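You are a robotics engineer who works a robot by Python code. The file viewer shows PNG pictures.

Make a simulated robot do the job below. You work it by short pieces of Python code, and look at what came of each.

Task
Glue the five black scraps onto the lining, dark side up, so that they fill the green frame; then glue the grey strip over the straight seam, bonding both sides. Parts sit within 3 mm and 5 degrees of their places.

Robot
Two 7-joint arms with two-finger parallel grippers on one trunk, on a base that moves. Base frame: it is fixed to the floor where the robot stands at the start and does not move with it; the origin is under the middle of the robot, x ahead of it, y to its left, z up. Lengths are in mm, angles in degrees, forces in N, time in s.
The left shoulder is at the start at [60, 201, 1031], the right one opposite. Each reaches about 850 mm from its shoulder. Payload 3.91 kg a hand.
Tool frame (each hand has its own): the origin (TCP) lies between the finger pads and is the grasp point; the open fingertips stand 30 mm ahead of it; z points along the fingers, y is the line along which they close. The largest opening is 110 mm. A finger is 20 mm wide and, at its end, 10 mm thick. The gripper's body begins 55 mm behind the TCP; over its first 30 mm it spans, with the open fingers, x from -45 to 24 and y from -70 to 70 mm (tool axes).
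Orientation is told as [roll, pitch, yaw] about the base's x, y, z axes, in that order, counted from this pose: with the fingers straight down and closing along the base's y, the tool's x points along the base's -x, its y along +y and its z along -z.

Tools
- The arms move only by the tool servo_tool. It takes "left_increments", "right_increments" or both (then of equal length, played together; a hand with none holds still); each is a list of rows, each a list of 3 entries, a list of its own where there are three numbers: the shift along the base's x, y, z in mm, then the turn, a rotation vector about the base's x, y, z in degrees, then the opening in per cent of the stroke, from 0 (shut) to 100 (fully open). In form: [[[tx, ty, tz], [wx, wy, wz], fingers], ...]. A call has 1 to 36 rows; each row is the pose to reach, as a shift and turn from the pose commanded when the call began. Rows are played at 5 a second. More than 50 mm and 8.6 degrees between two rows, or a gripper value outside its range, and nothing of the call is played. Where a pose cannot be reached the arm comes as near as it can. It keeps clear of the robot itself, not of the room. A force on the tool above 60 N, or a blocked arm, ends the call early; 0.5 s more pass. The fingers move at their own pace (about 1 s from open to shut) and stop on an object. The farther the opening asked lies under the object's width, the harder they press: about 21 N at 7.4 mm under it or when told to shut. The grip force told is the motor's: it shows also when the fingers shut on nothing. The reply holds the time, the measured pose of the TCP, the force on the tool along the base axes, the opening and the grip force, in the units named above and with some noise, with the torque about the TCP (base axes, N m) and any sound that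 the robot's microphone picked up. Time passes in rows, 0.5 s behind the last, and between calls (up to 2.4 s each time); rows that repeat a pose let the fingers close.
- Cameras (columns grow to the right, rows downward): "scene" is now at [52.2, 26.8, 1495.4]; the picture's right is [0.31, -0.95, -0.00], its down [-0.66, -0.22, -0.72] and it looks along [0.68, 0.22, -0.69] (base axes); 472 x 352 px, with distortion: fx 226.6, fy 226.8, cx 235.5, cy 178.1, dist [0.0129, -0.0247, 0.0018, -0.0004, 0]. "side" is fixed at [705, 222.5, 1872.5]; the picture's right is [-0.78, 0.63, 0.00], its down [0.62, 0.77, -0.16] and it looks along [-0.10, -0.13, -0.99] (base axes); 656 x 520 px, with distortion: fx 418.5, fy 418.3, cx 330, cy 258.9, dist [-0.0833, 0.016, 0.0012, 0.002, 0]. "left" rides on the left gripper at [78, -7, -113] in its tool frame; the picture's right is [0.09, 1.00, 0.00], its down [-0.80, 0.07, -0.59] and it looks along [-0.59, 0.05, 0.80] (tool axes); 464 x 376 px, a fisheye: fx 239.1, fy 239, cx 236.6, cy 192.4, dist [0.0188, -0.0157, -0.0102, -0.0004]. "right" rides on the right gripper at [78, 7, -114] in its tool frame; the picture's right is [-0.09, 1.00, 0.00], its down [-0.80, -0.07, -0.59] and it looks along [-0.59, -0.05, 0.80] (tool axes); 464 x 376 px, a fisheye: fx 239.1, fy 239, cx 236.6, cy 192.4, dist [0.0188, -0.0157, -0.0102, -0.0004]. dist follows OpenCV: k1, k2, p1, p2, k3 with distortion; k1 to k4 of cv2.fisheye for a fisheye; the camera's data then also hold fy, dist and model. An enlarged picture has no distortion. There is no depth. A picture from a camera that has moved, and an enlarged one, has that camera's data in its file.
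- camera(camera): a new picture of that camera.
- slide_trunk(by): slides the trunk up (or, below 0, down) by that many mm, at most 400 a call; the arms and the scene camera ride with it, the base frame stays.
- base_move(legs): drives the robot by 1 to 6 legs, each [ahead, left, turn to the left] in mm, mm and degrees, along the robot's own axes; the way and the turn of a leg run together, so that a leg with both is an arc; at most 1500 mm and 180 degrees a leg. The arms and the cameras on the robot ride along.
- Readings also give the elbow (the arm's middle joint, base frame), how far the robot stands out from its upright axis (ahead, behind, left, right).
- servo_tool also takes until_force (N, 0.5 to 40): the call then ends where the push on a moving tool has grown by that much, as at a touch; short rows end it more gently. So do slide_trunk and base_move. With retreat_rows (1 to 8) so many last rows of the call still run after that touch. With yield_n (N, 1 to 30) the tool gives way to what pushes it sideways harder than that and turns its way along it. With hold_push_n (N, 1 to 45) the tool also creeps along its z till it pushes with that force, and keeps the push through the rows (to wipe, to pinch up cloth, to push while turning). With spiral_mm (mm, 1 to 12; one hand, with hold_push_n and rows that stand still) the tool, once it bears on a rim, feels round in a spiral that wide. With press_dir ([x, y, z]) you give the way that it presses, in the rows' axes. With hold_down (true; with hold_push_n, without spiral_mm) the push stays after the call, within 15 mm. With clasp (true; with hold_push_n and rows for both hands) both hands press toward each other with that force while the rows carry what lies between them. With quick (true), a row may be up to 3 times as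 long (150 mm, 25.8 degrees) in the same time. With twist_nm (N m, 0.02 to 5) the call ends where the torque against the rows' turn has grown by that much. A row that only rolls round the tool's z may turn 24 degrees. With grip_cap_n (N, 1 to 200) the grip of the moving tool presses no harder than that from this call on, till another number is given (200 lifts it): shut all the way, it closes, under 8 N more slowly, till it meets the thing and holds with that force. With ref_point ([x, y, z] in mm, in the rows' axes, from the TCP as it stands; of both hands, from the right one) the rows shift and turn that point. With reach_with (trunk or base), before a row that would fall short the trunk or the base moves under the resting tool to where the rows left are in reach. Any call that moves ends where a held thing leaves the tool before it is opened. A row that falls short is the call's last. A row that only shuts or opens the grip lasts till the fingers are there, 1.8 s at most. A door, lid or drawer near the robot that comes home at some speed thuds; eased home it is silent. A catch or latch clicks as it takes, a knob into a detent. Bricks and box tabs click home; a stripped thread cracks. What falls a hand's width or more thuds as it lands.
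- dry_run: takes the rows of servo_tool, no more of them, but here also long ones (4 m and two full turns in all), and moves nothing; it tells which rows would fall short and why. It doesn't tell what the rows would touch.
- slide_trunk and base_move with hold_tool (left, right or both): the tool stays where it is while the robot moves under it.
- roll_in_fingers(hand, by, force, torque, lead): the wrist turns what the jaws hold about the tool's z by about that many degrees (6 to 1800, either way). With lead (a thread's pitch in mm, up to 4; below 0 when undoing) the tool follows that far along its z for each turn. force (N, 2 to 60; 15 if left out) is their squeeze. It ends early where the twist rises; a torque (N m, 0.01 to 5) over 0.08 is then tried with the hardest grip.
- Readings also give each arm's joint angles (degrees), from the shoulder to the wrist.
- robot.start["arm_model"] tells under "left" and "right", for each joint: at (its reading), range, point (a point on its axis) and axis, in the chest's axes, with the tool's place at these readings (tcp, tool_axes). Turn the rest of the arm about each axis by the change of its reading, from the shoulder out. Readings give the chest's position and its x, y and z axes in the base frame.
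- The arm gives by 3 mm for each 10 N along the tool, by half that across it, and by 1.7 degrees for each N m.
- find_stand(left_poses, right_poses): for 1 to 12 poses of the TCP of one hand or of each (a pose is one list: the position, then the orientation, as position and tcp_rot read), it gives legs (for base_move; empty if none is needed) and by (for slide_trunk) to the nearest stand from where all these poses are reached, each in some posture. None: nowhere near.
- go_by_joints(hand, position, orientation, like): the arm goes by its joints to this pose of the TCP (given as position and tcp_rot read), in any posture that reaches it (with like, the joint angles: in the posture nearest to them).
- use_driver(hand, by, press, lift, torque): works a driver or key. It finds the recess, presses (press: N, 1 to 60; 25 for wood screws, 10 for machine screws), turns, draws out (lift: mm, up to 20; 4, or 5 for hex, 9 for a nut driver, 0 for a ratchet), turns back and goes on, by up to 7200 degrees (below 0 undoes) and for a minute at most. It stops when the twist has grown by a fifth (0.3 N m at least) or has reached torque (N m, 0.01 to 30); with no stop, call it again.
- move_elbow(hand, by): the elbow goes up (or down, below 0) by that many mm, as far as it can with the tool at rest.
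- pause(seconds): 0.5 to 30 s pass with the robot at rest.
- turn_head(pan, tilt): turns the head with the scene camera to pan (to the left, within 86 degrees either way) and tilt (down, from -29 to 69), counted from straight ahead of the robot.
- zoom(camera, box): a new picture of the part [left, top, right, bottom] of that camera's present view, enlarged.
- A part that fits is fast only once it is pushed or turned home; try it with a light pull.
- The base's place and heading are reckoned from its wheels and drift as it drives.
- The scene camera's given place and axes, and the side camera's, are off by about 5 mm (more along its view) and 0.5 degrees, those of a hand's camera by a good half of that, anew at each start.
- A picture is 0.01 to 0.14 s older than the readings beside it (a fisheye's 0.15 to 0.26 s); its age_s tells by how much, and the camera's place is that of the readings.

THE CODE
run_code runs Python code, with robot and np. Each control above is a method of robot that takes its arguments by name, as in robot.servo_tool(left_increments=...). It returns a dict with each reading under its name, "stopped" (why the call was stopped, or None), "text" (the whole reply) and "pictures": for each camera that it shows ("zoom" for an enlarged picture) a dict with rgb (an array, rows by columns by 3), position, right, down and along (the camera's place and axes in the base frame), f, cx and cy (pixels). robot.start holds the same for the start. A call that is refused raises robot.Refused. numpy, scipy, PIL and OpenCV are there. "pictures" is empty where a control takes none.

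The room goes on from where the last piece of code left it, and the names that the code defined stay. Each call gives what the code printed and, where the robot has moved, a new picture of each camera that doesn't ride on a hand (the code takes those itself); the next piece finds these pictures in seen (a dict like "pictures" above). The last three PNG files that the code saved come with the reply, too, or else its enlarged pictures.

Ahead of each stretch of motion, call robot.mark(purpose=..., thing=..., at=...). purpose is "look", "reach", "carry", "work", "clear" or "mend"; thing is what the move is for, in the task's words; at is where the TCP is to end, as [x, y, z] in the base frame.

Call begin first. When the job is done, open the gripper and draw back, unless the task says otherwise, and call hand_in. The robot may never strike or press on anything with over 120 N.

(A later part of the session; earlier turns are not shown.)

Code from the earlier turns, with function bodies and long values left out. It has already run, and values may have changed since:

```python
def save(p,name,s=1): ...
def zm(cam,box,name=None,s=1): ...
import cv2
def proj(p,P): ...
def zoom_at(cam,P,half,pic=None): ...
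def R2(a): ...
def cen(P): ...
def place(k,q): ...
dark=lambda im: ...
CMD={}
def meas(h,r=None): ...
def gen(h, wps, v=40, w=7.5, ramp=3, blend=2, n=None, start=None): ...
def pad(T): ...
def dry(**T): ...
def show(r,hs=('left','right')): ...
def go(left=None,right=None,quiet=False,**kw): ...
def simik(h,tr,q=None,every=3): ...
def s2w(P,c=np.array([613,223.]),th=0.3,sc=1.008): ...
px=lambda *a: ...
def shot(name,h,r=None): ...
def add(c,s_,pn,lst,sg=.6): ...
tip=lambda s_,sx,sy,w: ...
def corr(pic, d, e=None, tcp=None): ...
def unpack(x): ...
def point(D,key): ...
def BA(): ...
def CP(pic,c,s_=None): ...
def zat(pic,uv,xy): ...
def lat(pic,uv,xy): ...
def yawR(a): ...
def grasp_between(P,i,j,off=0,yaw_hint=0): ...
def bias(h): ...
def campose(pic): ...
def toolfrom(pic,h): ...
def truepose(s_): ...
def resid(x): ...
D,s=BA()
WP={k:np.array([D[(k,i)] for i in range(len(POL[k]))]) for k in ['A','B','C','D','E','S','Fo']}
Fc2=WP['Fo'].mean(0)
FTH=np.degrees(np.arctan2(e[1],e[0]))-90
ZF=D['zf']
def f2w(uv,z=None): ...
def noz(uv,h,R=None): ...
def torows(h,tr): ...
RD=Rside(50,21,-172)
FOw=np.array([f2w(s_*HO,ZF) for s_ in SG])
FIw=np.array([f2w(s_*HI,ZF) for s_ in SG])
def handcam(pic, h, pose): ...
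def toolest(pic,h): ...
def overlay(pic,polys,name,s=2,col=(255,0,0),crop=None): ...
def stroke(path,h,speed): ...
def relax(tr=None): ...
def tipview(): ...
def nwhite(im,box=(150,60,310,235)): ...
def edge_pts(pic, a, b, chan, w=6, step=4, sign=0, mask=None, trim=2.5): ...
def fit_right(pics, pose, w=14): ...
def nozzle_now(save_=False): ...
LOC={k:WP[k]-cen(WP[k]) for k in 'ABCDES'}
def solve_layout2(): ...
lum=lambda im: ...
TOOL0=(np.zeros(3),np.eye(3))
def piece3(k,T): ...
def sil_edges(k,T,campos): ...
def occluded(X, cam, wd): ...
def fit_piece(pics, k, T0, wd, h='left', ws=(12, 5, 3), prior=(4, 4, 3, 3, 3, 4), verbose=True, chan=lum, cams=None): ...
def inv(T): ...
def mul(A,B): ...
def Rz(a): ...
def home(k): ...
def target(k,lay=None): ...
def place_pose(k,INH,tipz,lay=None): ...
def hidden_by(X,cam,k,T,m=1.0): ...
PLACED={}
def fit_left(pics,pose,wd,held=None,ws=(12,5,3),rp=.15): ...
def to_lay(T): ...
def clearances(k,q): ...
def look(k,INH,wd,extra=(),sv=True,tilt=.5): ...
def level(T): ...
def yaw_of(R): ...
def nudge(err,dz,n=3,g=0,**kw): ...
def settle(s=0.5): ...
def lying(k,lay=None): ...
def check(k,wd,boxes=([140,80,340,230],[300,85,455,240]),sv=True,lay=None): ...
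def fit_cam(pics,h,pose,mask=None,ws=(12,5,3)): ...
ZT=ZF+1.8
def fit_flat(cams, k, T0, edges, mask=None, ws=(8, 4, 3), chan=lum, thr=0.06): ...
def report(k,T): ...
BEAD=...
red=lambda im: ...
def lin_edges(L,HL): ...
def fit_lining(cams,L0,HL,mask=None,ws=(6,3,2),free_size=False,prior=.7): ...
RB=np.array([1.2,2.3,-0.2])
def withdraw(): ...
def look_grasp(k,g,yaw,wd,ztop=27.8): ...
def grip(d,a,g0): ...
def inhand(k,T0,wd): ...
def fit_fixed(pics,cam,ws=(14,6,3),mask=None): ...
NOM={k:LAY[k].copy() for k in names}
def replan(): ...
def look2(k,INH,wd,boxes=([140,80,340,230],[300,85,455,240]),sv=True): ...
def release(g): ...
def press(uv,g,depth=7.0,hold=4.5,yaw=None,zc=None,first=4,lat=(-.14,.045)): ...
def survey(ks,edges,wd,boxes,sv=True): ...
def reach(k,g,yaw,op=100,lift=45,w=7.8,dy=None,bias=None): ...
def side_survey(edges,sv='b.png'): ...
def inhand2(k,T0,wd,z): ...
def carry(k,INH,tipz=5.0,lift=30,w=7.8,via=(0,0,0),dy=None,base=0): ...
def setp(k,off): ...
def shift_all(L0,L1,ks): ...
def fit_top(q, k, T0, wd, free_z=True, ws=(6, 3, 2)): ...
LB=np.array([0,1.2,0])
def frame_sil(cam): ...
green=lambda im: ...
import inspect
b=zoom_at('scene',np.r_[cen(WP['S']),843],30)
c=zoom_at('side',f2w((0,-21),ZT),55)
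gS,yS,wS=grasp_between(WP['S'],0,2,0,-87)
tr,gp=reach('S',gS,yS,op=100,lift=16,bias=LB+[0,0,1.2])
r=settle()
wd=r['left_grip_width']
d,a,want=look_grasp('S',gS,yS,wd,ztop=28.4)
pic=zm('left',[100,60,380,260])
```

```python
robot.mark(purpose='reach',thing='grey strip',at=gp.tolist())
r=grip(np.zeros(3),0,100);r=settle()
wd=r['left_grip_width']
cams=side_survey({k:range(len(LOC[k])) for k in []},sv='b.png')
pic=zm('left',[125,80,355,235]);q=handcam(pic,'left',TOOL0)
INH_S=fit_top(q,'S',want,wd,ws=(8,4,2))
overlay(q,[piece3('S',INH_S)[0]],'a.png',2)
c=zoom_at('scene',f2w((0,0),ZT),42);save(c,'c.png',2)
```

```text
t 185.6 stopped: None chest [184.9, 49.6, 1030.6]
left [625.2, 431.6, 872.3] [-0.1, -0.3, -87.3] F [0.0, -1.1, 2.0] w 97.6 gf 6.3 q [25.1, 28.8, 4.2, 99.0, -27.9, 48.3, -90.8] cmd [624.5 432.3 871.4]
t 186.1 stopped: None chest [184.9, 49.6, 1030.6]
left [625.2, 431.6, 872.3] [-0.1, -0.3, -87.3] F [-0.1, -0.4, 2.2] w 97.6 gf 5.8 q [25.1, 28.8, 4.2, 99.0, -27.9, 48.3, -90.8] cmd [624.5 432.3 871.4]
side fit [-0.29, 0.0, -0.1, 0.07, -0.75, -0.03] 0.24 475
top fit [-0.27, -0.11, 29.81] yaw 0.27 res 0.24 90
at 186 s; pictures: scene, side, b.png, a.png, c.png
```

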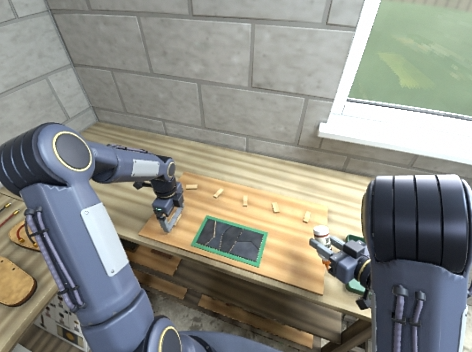

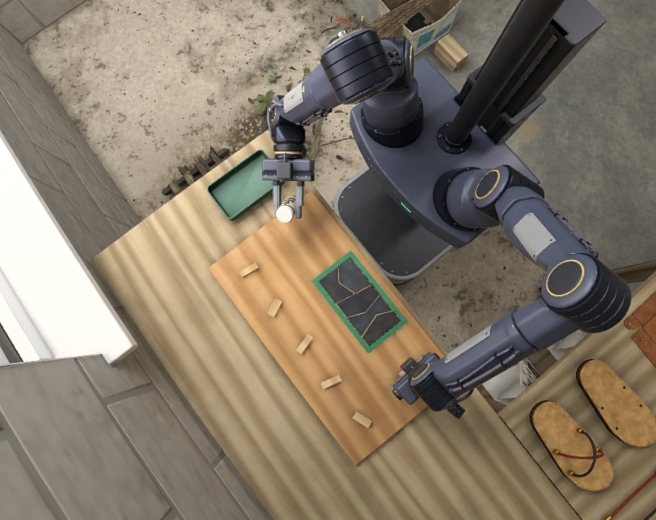

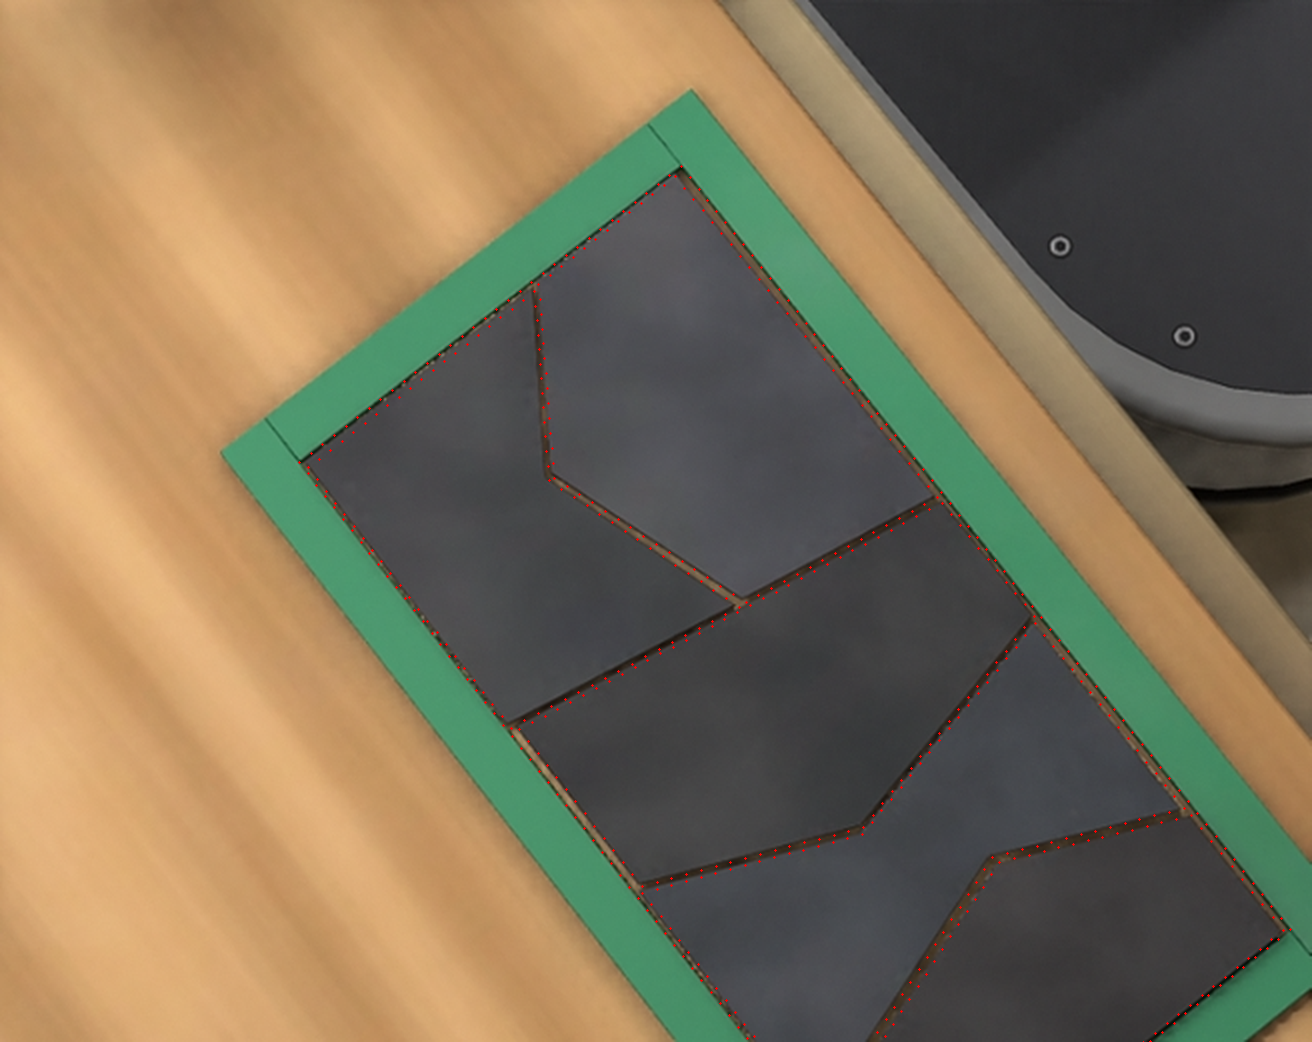

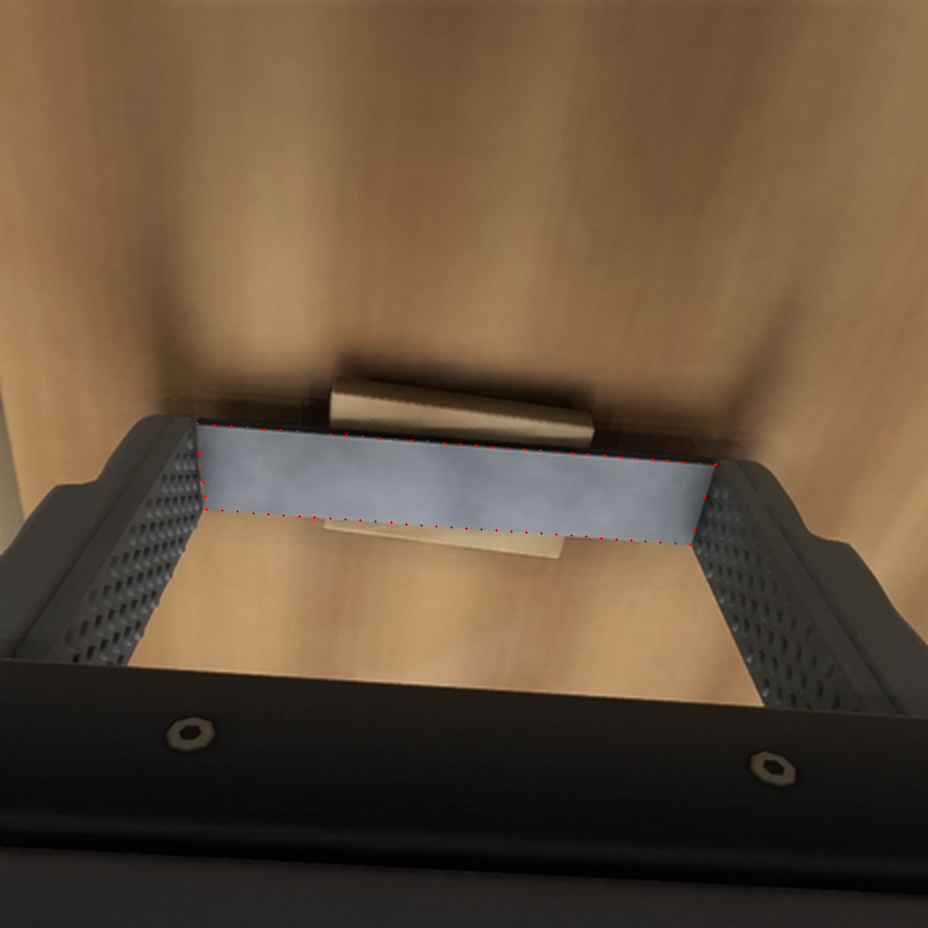

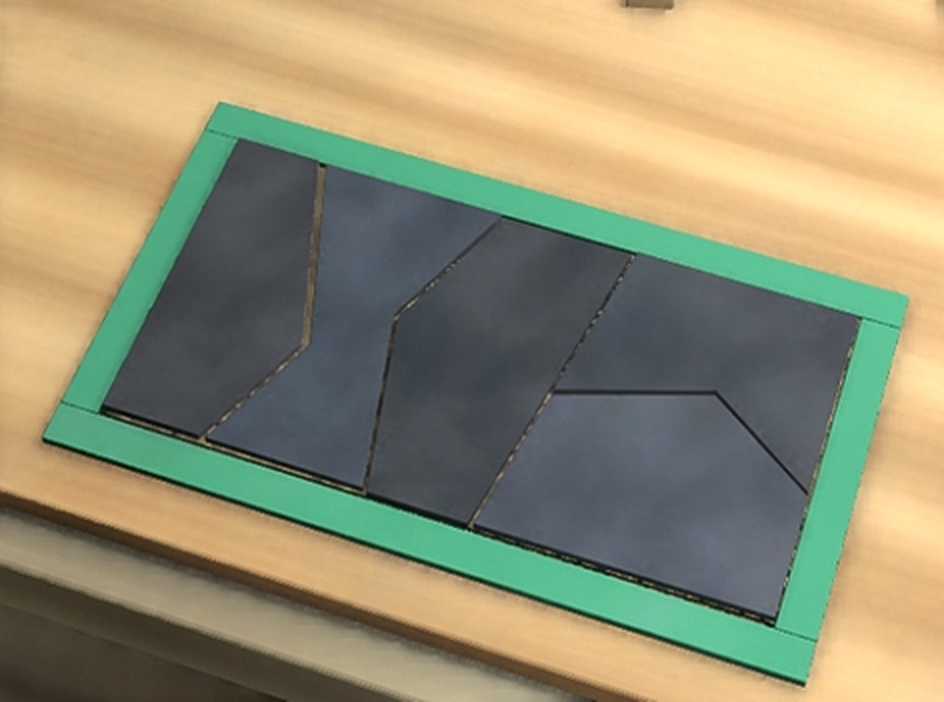

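```python
a=zoom_at('scene',f2w((-30,80),ZT),14);save(a,'a.png',2)
b=zoom_at('side',f2w((0,80),ZT),36);save(b,'b.png',1.7)
p=robot.camera(camera='right')['pictures']['right'];save(p,'c.png',2)
print(proj(p,np.array([f2w((-50,100),ZT),f2w((50,100),ZT),f2w((-50,-100),ZT),f2w((50,-100),ZT)])))
```

```text
[[388.9  60.7]
 [339.6  69.2]
 [363.1  32. ]
 [285.6  53.5]]
at 186 s; pictures: a.png, b.png, c.png
```

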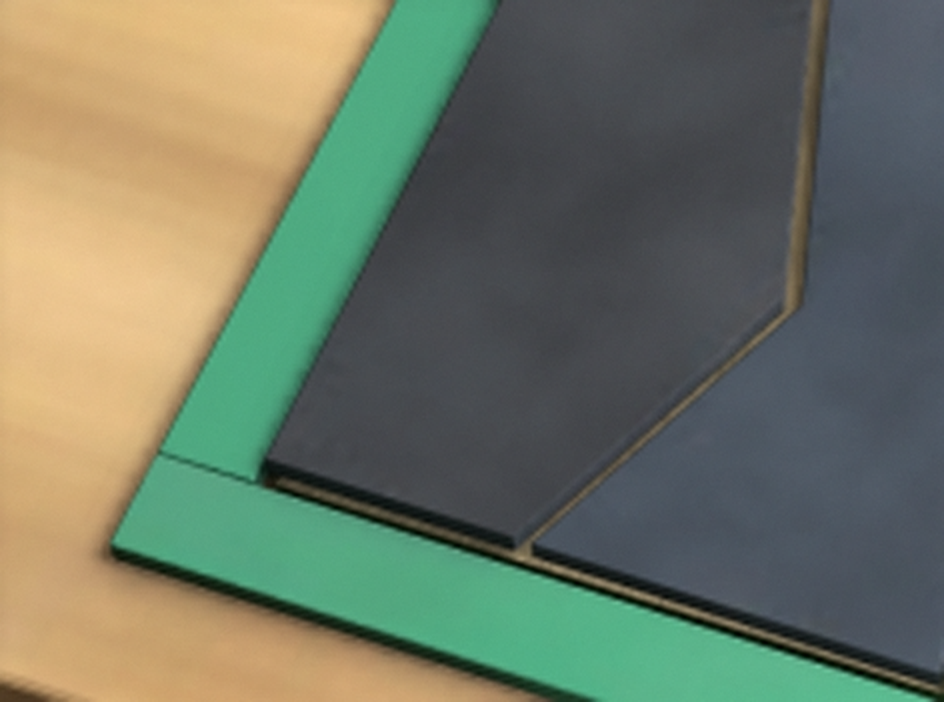

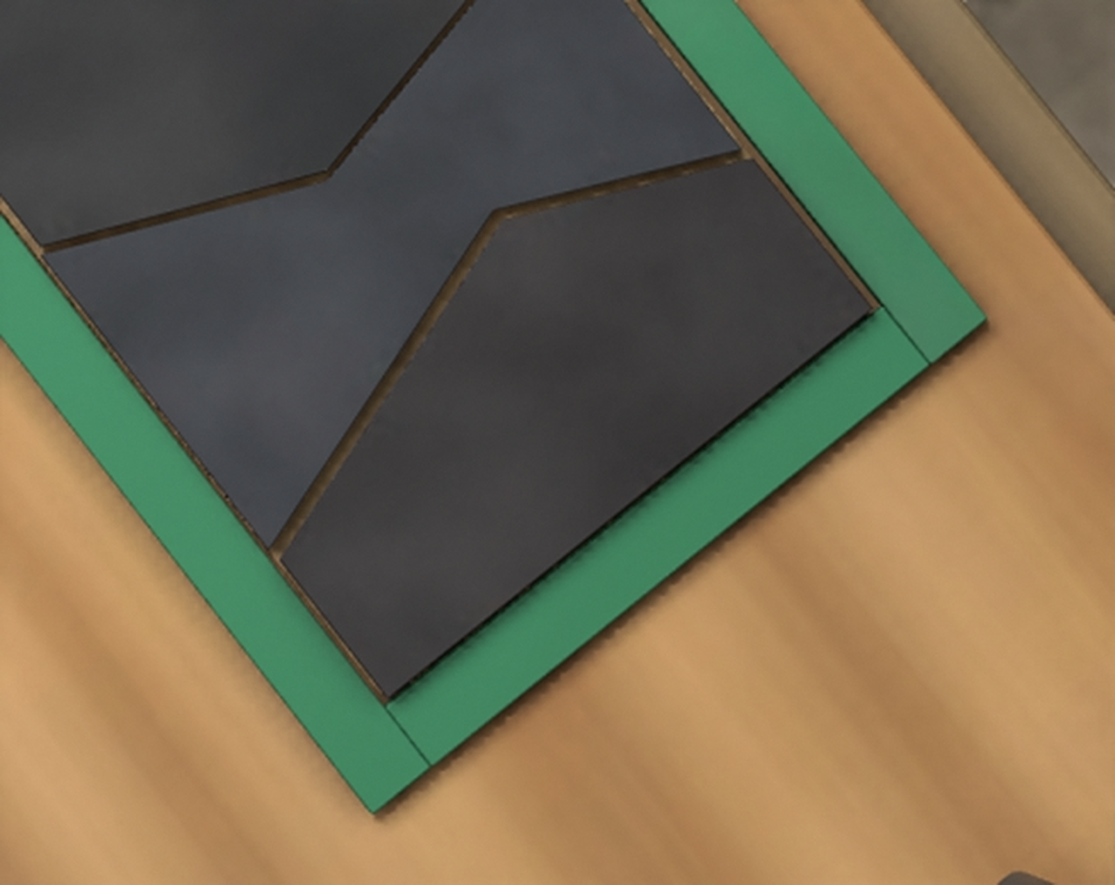

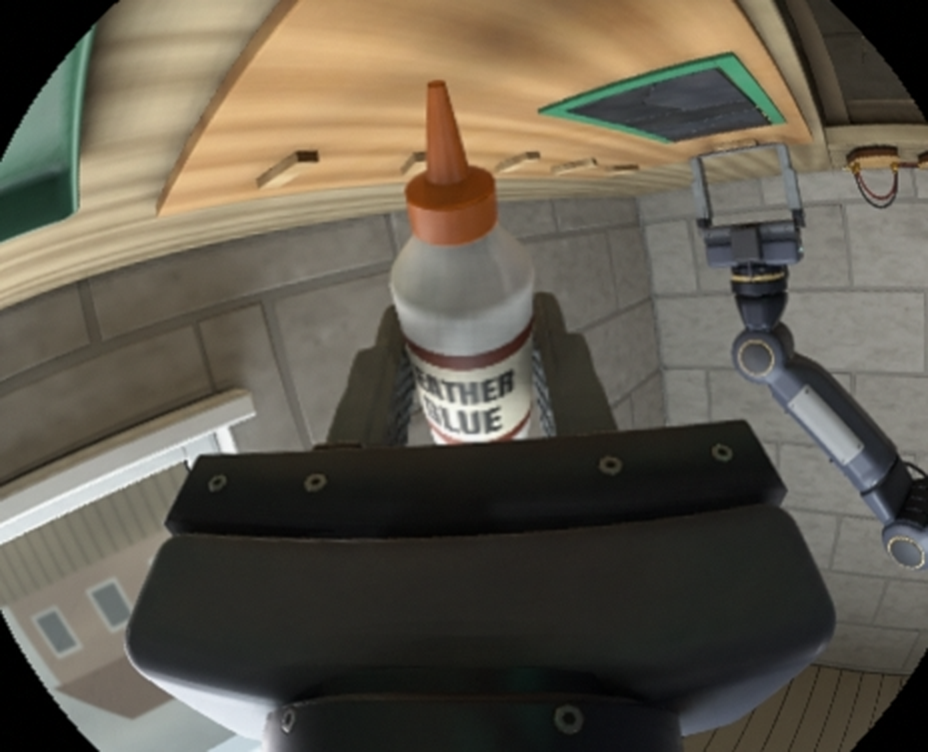

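```python
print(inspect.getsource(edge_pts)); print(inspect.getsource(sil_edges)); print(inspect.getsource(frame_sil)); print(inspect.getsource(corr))
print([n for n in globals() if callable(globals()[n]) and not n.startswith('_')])
print({k:(np.round(v,1).tolist()) for k,v in NOM.items()}); print({k:np.round(to_lay(T),1).tolist() for k,T in PLACED.items()}, PLACED['C'][0][2]-ZF)
print(FOw,FIw)
```

```text
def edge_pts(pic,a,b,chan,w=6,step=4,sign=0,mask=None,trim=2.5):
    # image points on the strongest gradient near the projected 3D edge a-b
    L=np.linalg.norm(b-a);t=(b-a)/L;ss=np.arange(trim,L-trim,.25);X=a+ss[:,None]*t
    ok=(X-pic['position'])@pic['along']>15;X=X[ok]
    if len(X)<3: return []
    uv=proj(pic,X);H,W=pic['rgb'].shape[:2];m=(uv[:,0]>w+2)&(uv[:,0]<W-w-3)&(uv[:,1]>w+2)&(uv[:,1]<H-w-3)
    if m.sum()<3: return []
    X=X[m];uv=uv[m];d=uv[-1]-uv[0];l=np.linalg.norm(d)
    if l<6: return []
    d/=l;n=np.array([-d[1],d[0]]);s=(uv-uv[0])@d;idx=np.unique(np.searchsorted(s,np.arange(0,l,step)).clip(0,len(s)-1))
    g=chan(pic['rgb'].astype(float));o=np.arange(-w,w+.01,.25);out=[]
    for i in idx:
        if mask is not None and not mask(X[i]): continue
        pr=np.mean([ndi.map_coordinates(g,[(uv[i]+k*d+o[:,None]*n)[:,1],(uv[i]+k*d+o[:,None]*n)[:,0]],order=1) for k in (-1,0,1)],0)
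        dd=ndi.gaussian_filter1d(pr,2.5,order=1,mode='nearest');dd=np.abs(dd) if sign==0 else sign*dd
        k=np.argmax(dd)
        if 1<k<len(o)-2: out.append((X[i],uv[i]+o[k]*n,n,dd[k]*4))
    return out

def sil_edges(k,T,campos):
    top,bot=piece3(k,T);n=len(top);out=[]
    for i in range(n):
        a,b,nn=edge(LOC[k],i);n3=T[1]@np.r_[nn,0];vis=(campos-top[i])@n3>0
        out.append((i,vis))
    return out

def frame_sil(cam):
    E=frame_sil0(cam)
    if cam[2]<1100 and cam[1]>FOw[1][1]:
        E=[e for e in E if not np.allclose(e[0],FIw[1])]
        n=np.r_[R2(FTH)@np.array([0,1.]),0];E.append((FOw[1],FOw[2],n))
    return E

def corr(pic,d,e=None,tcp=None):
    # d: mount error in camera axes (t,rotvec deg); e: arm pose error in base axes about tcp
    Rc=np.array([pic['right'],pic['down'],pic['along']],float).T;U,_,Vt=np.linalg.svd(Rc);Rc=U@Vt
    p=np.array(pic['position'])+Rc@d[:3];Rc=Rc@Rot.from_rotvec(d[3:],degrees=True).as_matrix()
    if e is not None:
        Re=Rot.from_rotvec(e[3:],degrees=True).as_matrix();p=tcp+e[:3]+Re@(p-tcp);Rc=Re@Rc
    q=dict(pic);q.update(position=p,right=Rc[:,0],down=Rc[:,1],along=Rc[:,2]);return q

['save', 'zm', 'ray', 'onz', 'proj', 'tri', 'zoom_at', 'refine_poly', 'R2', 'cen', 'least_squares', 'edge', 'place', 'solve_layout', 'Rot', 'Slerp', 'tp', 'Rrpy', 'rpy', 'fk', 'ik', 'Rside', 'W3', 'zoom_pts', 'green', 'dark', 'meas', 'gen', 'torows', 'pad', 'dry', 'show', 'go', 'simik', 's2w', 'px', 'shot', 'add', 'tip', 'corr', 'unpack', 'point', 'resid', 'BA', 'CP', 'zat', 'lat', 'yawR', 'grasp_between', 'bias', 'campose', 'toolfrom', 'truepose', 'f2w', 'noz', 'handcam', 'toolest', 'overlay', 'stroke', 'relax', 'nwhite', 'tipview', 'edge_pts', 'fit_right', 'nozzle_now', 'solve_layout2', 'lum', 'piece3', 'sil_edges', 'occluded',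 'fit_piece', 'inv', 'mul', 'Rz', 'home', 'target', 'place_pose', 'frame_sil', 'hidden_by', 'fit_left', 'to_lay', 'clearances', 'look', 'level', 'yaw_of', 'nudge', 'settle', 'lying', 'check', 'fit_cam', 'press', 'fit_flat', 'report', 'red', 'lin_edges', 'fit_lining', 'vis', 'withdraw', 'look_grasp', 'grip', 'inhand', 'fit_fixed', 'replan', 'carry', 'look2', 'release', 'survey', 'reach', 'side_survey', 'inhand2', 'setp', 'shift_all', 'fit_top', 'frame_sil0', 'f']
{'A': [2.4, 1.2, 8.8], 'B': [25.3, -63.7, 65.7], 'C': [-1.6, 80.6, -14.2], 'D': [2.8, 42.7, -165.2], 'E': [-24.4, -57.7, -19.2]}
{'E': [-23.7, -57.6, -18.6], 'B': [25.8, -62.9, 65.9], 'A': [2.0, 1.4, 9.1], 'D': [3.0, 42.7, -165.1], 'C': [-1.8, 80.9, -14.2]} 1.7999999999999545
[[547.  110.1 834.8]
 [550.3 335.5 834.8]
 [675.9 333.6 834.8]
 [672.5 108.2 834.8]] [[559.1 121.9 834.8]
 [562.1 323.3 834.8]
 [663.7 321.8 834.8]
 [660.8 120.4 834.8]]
at 186 s; pictures: none, as the robot has not moved
```

```python
def avgzoom(cam,box,n=3):
    ps=[zm(cam,box) for _ in range(n)];q=dict(ps[0]);q['rgb']=np.mean([p['rgb'].astype(float) for p in ps],0).round().astype(np.uint8);return q
def boxat(cam,P,half,pic=None):
    pic=pic or robot.camera(camera=cam)['pictures'][cam];u,v=proj(pic,P)[0];H,W=pic['rgb'].shape[:2];hh=half*H/W
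    return [int(round(u-half)),int(round(v-hh)),int(round(u+half)),int(round(v+hh))]
def rect(q,ur,vr,z,s=8):
    U,V=np.meshgrid(np.arange(ur[0],ur[1],1/s),np.arange(vr[0],vr[1],1/s),indexing='ij')
    X=np.c_[Fc2+np.c_[U.ravel(),V.ravel()]@R2(FTH).T,np.full(U.size,z)];uv=proj(q,X).astype(np.float32)
    return cv2.remap(q['rgb'],uv[:,0].reshape(U.shape),uv[:,1].reshape(U.shape),cv2.INTER_CUBIC)
sp=avgzoom('side',boxat('side',f2w((0,0),ZT),62))
sc=avgzoom('scene',boxat('scene',f2w((0,0),ZT),39))
qs=fit_fixed([sp],'side')[0];qc=fit_fixed([sc],'scene')[0]
Rs=rect(qs,(-66,66),(-116,116),ZT,6);Rc=rect(qc,(-66,66),(-116,116),ZT,6)
save(Rs,'a.png');save(Rc,'b.png')
print(qs['position'],qc['position'])
z=zm('right',[325,35,402,97]);save(z,'c.png',2.2)
```

```text
side fit [-0.25, 0.04, -0.04, 0.04, -0.69, -0.03] 0.12 272
scene fit [-0.77, 0.34, 0.4, -0.38, -0.23, -0.14] 0.01 228
[ 696.4  230.4 1868.8] [ 237.3   86.6 1492.8]
at 186 s; pictures: a.png, b.png, c.png
```

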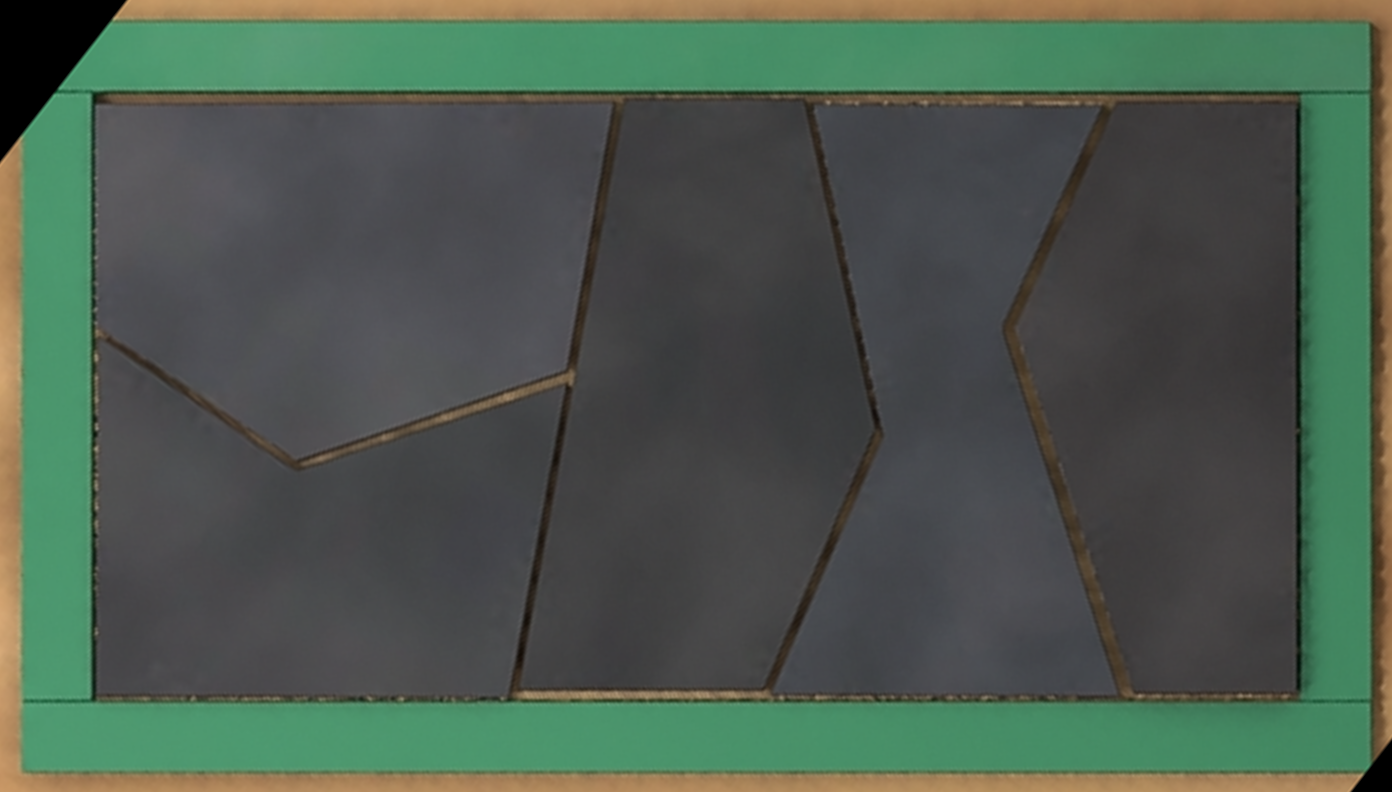

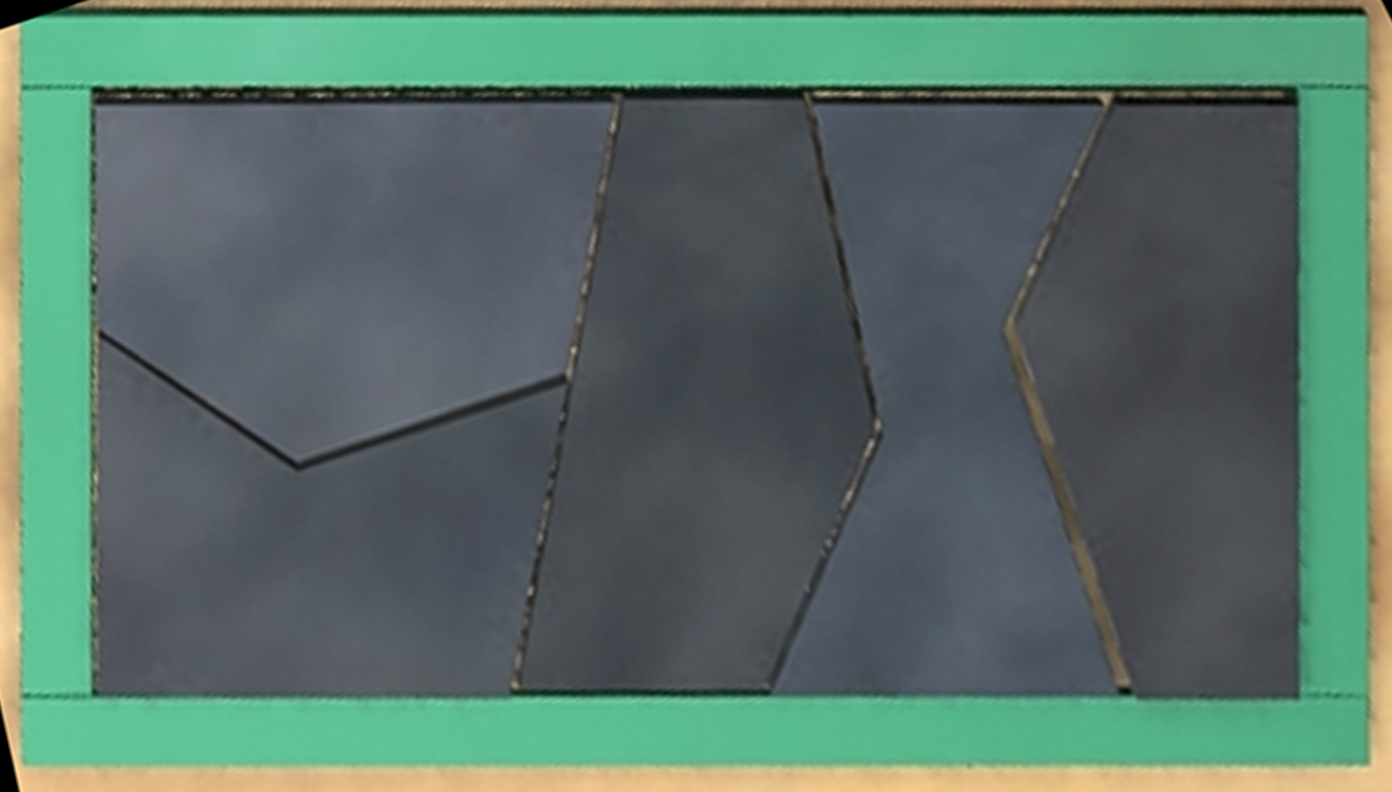

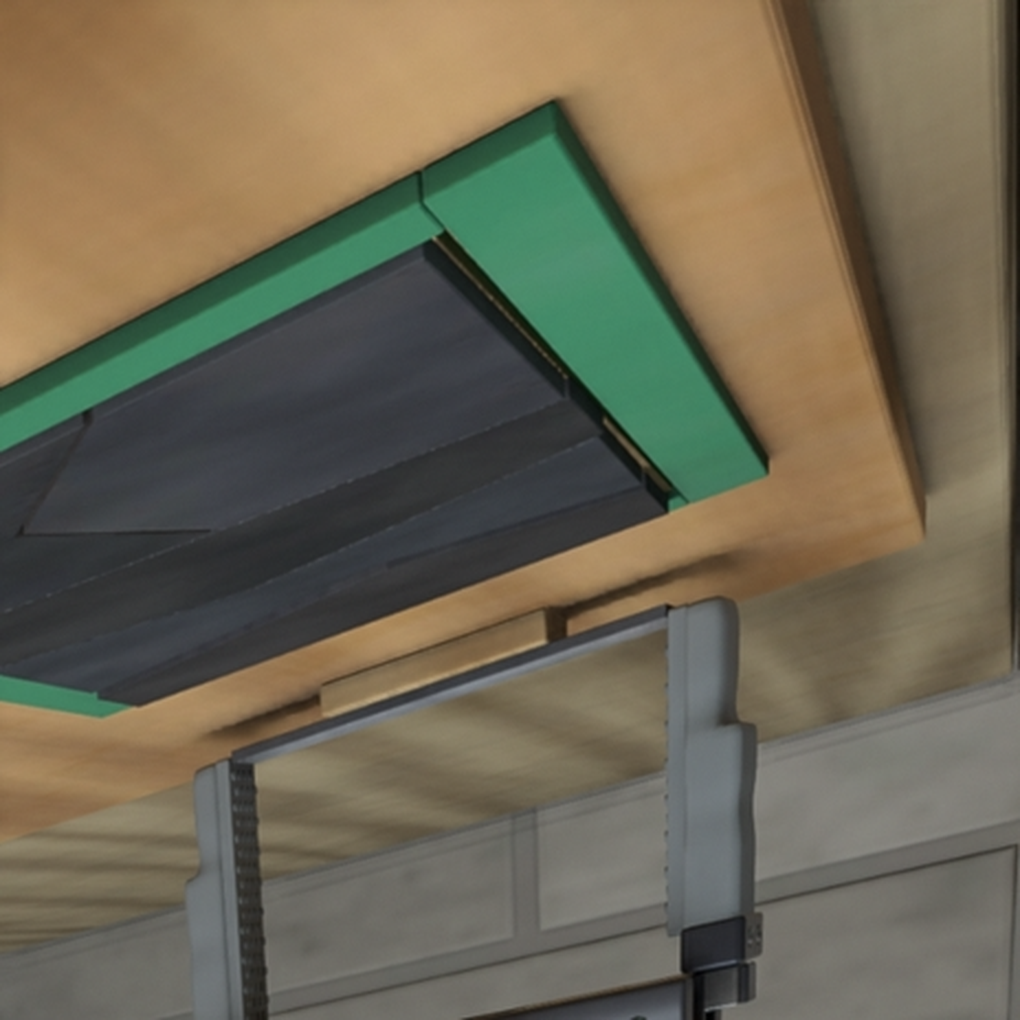

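```python
a=avgzoom('scene',boxat('scene',f2w((42,80),ZT),13),4);save(a,'a.png',2)
b=avgzoom('right',[328,52,358,76],4);save(b,'b.png',2)
c=avgzoom('right',[368,45,398,69],4);save(c,'c.png',2)
```

```text
at 186 s; pictures: a.png, b.png, c.png
```

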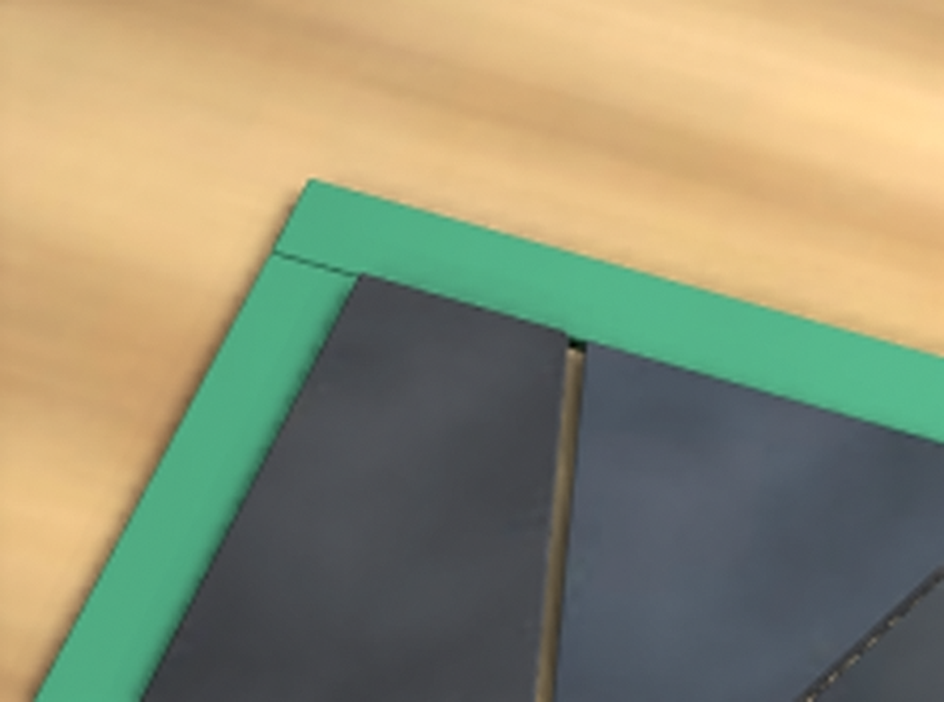

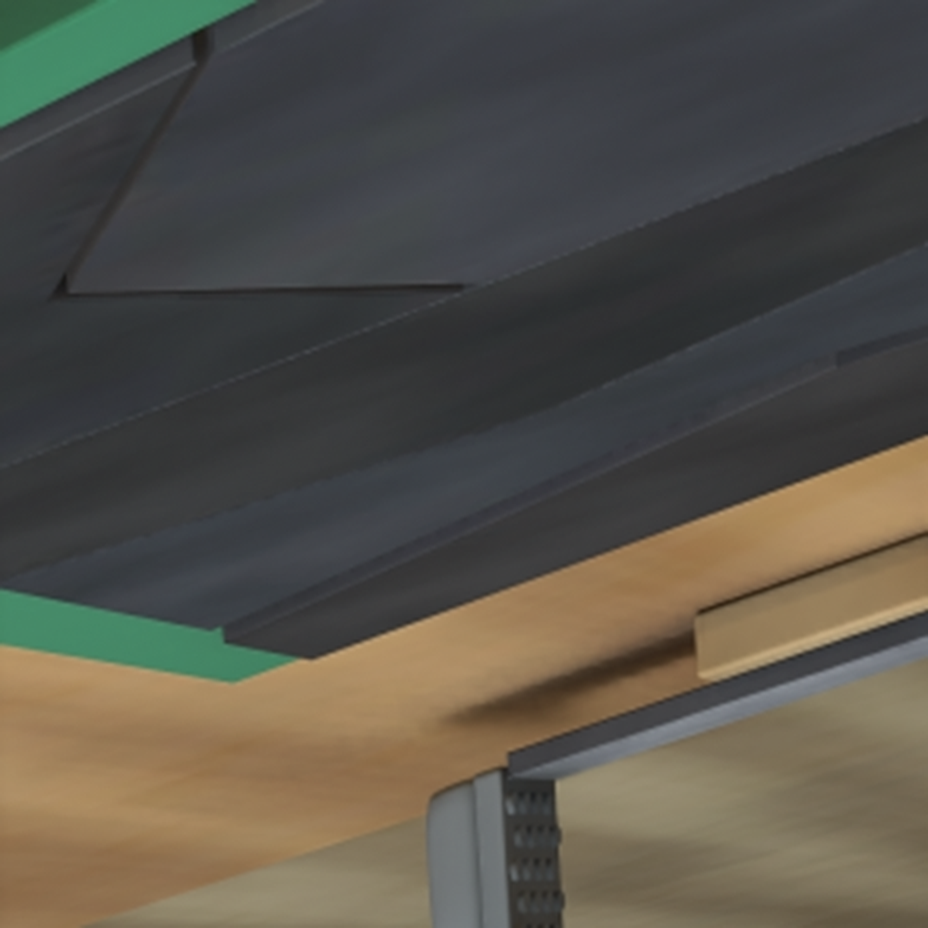

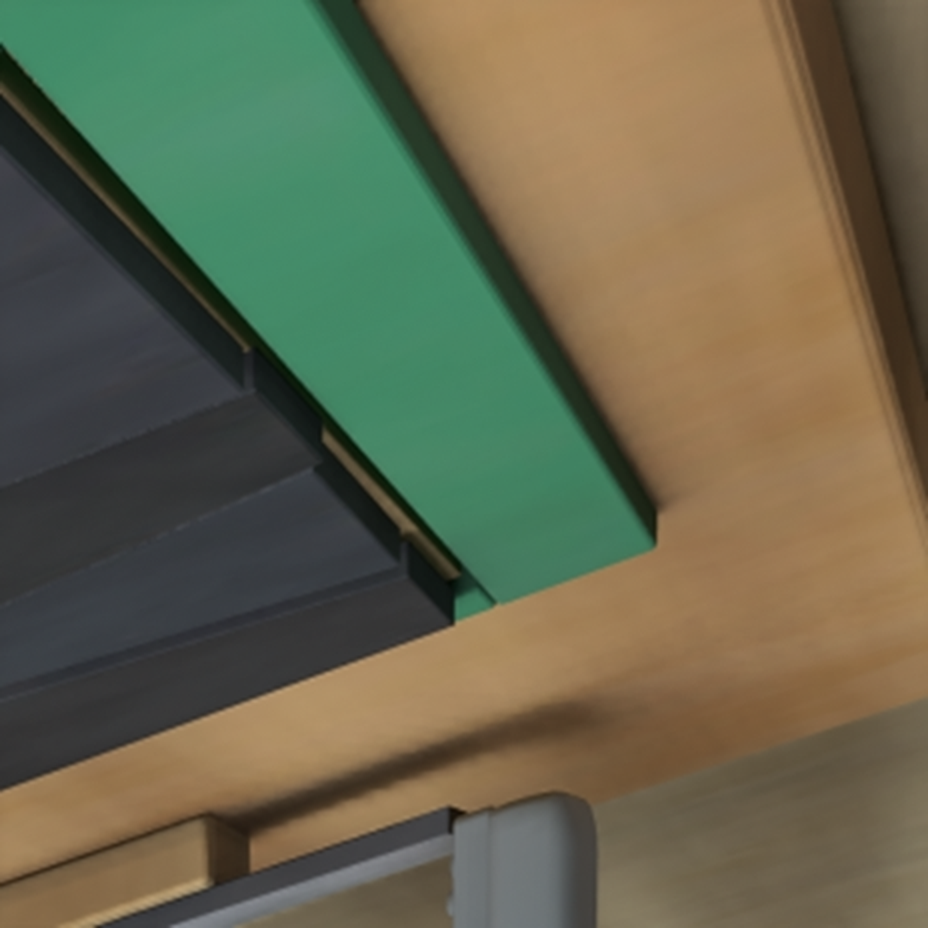

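```python
import linecache
ks=[k for k in linecache.cache if not k.endswith('.py') or 'piece' in k or 'code' in k.lower() and 'site-packages' not in k]
print(len(ks),ks[-5:])
src={k:''.join(linecache.cache[k][2]) for k in ks if len(linecache.cache[k])==4}
hit=[k for k,v in src.items() if 'stroke(' in v or 'nudge(' in v or 'release(' in v]
for k in hit[-9:]: print('-----',k);print(src[k][:1500])
```

```text
97 ['code92', 'code93', 'code94', 'code95', 'code96']
----- code65
robot.mark(purpose='work',thing='third black scrap: let it down on the glue and press it',at=(CMD['left'][0]+[0,0,9]).tolist())
TA=mul(pose,INH)
r=release(96)
save(zm('left',[125,80,355,235]),'a.png',2);save(zm('right',[262,15,378,85]),'b.png',2.5)
----- code71
HN=4.0
robot.mark(purpose='work',thing='glue on the lining for the fourth and fifth scraps',at=noz(BEAD['C'][-1],3).tolist())
go(right=gen('right',[(noz(BEAD['D'][0],HN)+RB,RD,0)],n=2)+stroke(BEAD['D'],HN,6.3),grip_cap_n=200)
pose,uv,hh=nozzle_now()
save(zm('right',[100,0,400,140]),'a.png',2)
----- code72
a=BEAD['D'][-1];BEAD['C']=[(37,87),(37,81),(-10,66),(-37,78),(-37,87),(10,87)];b=BEAD['C'][0]
hop=[(noz(a,HN+6)+RB,RD,0),(noz(np.add(a,[0,7]),HN+10)+RB,RD,0),(noz(np.add(b,[0,-8]),HN+10)+RB,RD,0),(noz(b,HN+5)+RB,RD,0),(noz(b,HN)+RB,RD,0)]
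go(right=hop+stroke(BEAD['C'],HN,6.5))
save(zm('right',[60,0,400,150]),'a.png',2)
----- code74
r=nudge(err+[.2,-.1,0],-5.2);settle()
pose,err=look2('D',INH,98.7,BX)
save(zm('right',[262,15,378,85]),'b.png',2.5)
----- code81
r=nudge(np.array([.25,-.7,0.1]),-4.1);settle()
pose,err=look2('C',INH,98.5,BXC)
----- code82
r=nudge(np.array([-.2,.95,0]),0.0,n=2);settle()
pose,err=look2('C',INH,98.5,BXC)
save(zm('left',[130,130,240,225]),'b.png',2)
----- code83
r=nudge(np.array([0.2,0,0]),0.9,n=1);settle()
pose,err=look2('C',INH,98.5,BXC)
----- code84
robot.mark(purpose='work',thing='fifth black scrap: let it down on the glue and press it',at=(CMD['left'][0]+[0,0,9]).tolist())
TC=mul(pose,INH);PLACED['C']=(np.r_[TC[0][:2],ZT],Rz(to_lay(TC)[2]+FTH))
r=release(96)
pose,cams,vis=survey(None,None,105,BXC)
overlay(cams[0],[FIw]+[piece3(k,T)[0] for k,T in PLACED.items()],'a.png',2.5)
save(zm('right',[300,25,390,80]),'b.png',2.5)
----- code96
import linecache
print(len(ks),ks[-5:])
src={k:''.join(linecache.cache[k][2]) for k in ks if len(linecache.cache[k])==4}
hit=[k for k,v in src.items() if 'stroke(' in v or 'nudge(' in v or 'release(' in v]
for k in hit[-9:]: print('-----',k);print(src[k][:1500])
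at 186 s; pictures: none, as the robot has not moved
```

```python
SC=np.array([0,-21.35]);SA=-10.0
st=lambda s,t:SC+R2(SA)@np.array([s,t])
BEAD['S']=[st(-40,4.5),st(40,4.5),st(40,-4.5),st(-40,-4.5)];print(np.round(BEAD['S'],1))
HS=6.8
p,R,_=CMD['left']
trL=gen('left',[(p+[0,0,16],R,0),(p+[-3,-22,36],yawR(-90),0)],v=[6,14])
trR=gen('right',[(noz(BEAD['S'][0]+[3,-25],36)+RB,RD,0),(noz(BEAD['S'][0],HS+6)+RB,RD,0)],v=[36,14])
dry(left=trL,right=trR)
dry(right=trR+[(noz(b,HS)+RB,RD,0) for b in BEAD['S']])
print(len(trL),len(trR),trR[-1][0])
```

```text
[[-38.6 -10. ]
 [ 40.2 -23.9]
 [ 38.6 -32.7]
 [-40.2 -18.8]]
13 rows: every row is in reach
17 rows: every row is in reach
8 13 [610.1 240.1 914.6]
at 186 s; pictures: scene, side
```

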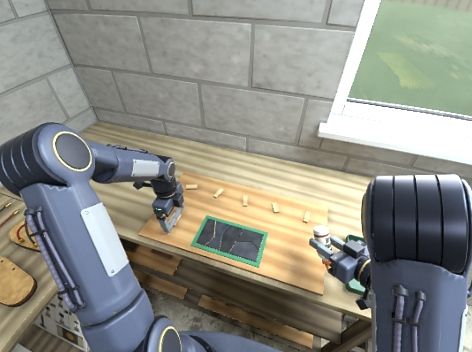

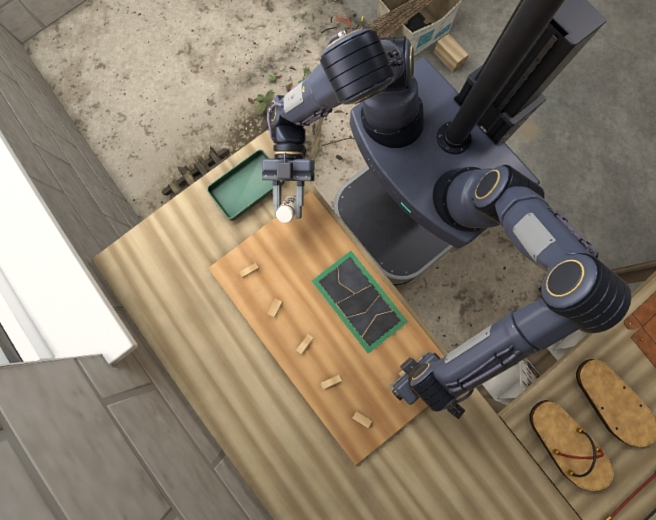

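```python
robot.mark(purpose='carry',thing='glue bottle to the straight seam; grey strip lifted off its block',at=trR[-1][0].tolist())
go(left=trL,right=trR,grip_cap_n=7);r=settle();print(r['right_elbow'],r['left_elbow'],r['right_contact_force'])
pose,uv,hh=nozzle_now(False)
print('want',BEAD['S'][0])
pic=zm('left',[125,80,355,235]);q=handcam(pic,'left',TOOL0)
INH=fit_top(q,'S',want,r['left_grip_width'],free_z=False,ws=(8,4,2));overlay(q,[piece3('S',INH)[0]],'a.png',2)
z=zm('right',[140,0,400,130]);overlay(handcam(z,'right',pose),[FOw,FIw],'b.png',2)
```

```text
t 189.4 stopped: None chest [185.8, 51.3, 1031.0]
left [620.6, 409.5, 905.6] [-0.2, -0.4, -89.8] F [-0.4, -1.0, -0.6] w 97.6 gf 5.7 q [22.3, 24.3, 6.0, 100.5, -27.2, 52.7, -90.5] cmd [621.5 410.3 907.4]
right [608.5, 237.8, 913.8] [19.3, -67.9, 29.0] F [-0.4, -0.1, -1.4] w 37.5 gf 7.6 q [-77.0, 69.1, -41.7, 116.6, -12.5, -52.5, 40.1] cmd [610.1 240.1 914.6]
t 189.9 stopped: None chest [185.8, 51.3, 1031.0]
left [620.6, 409.5, 905.6] [-0.2, -0.4, -89.8] F [0.1, -0.6, -0.5] w 97.6 gf 6.1 q [22.3, 24.3, 6.0, 100.5, -27.2, 52.7, -90.5] cmd [621.5 410.3 907.4]
[317.1, 97.5, 1249.3] [374.0, 406.7, 1303.1] [-0.5, 0.2, -0.9]
nozzle uv [-39.5 -11.5] height over frame top 9.19 tcp [607.8 236.3 913.4] res 0.03 265
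want [-38.6 -10. ]
top fit [0.35, -1.0, 28.4] yaw 0.29 res 0.28 90
at 190 s; pictures: scene, side, a.png, b.png
```

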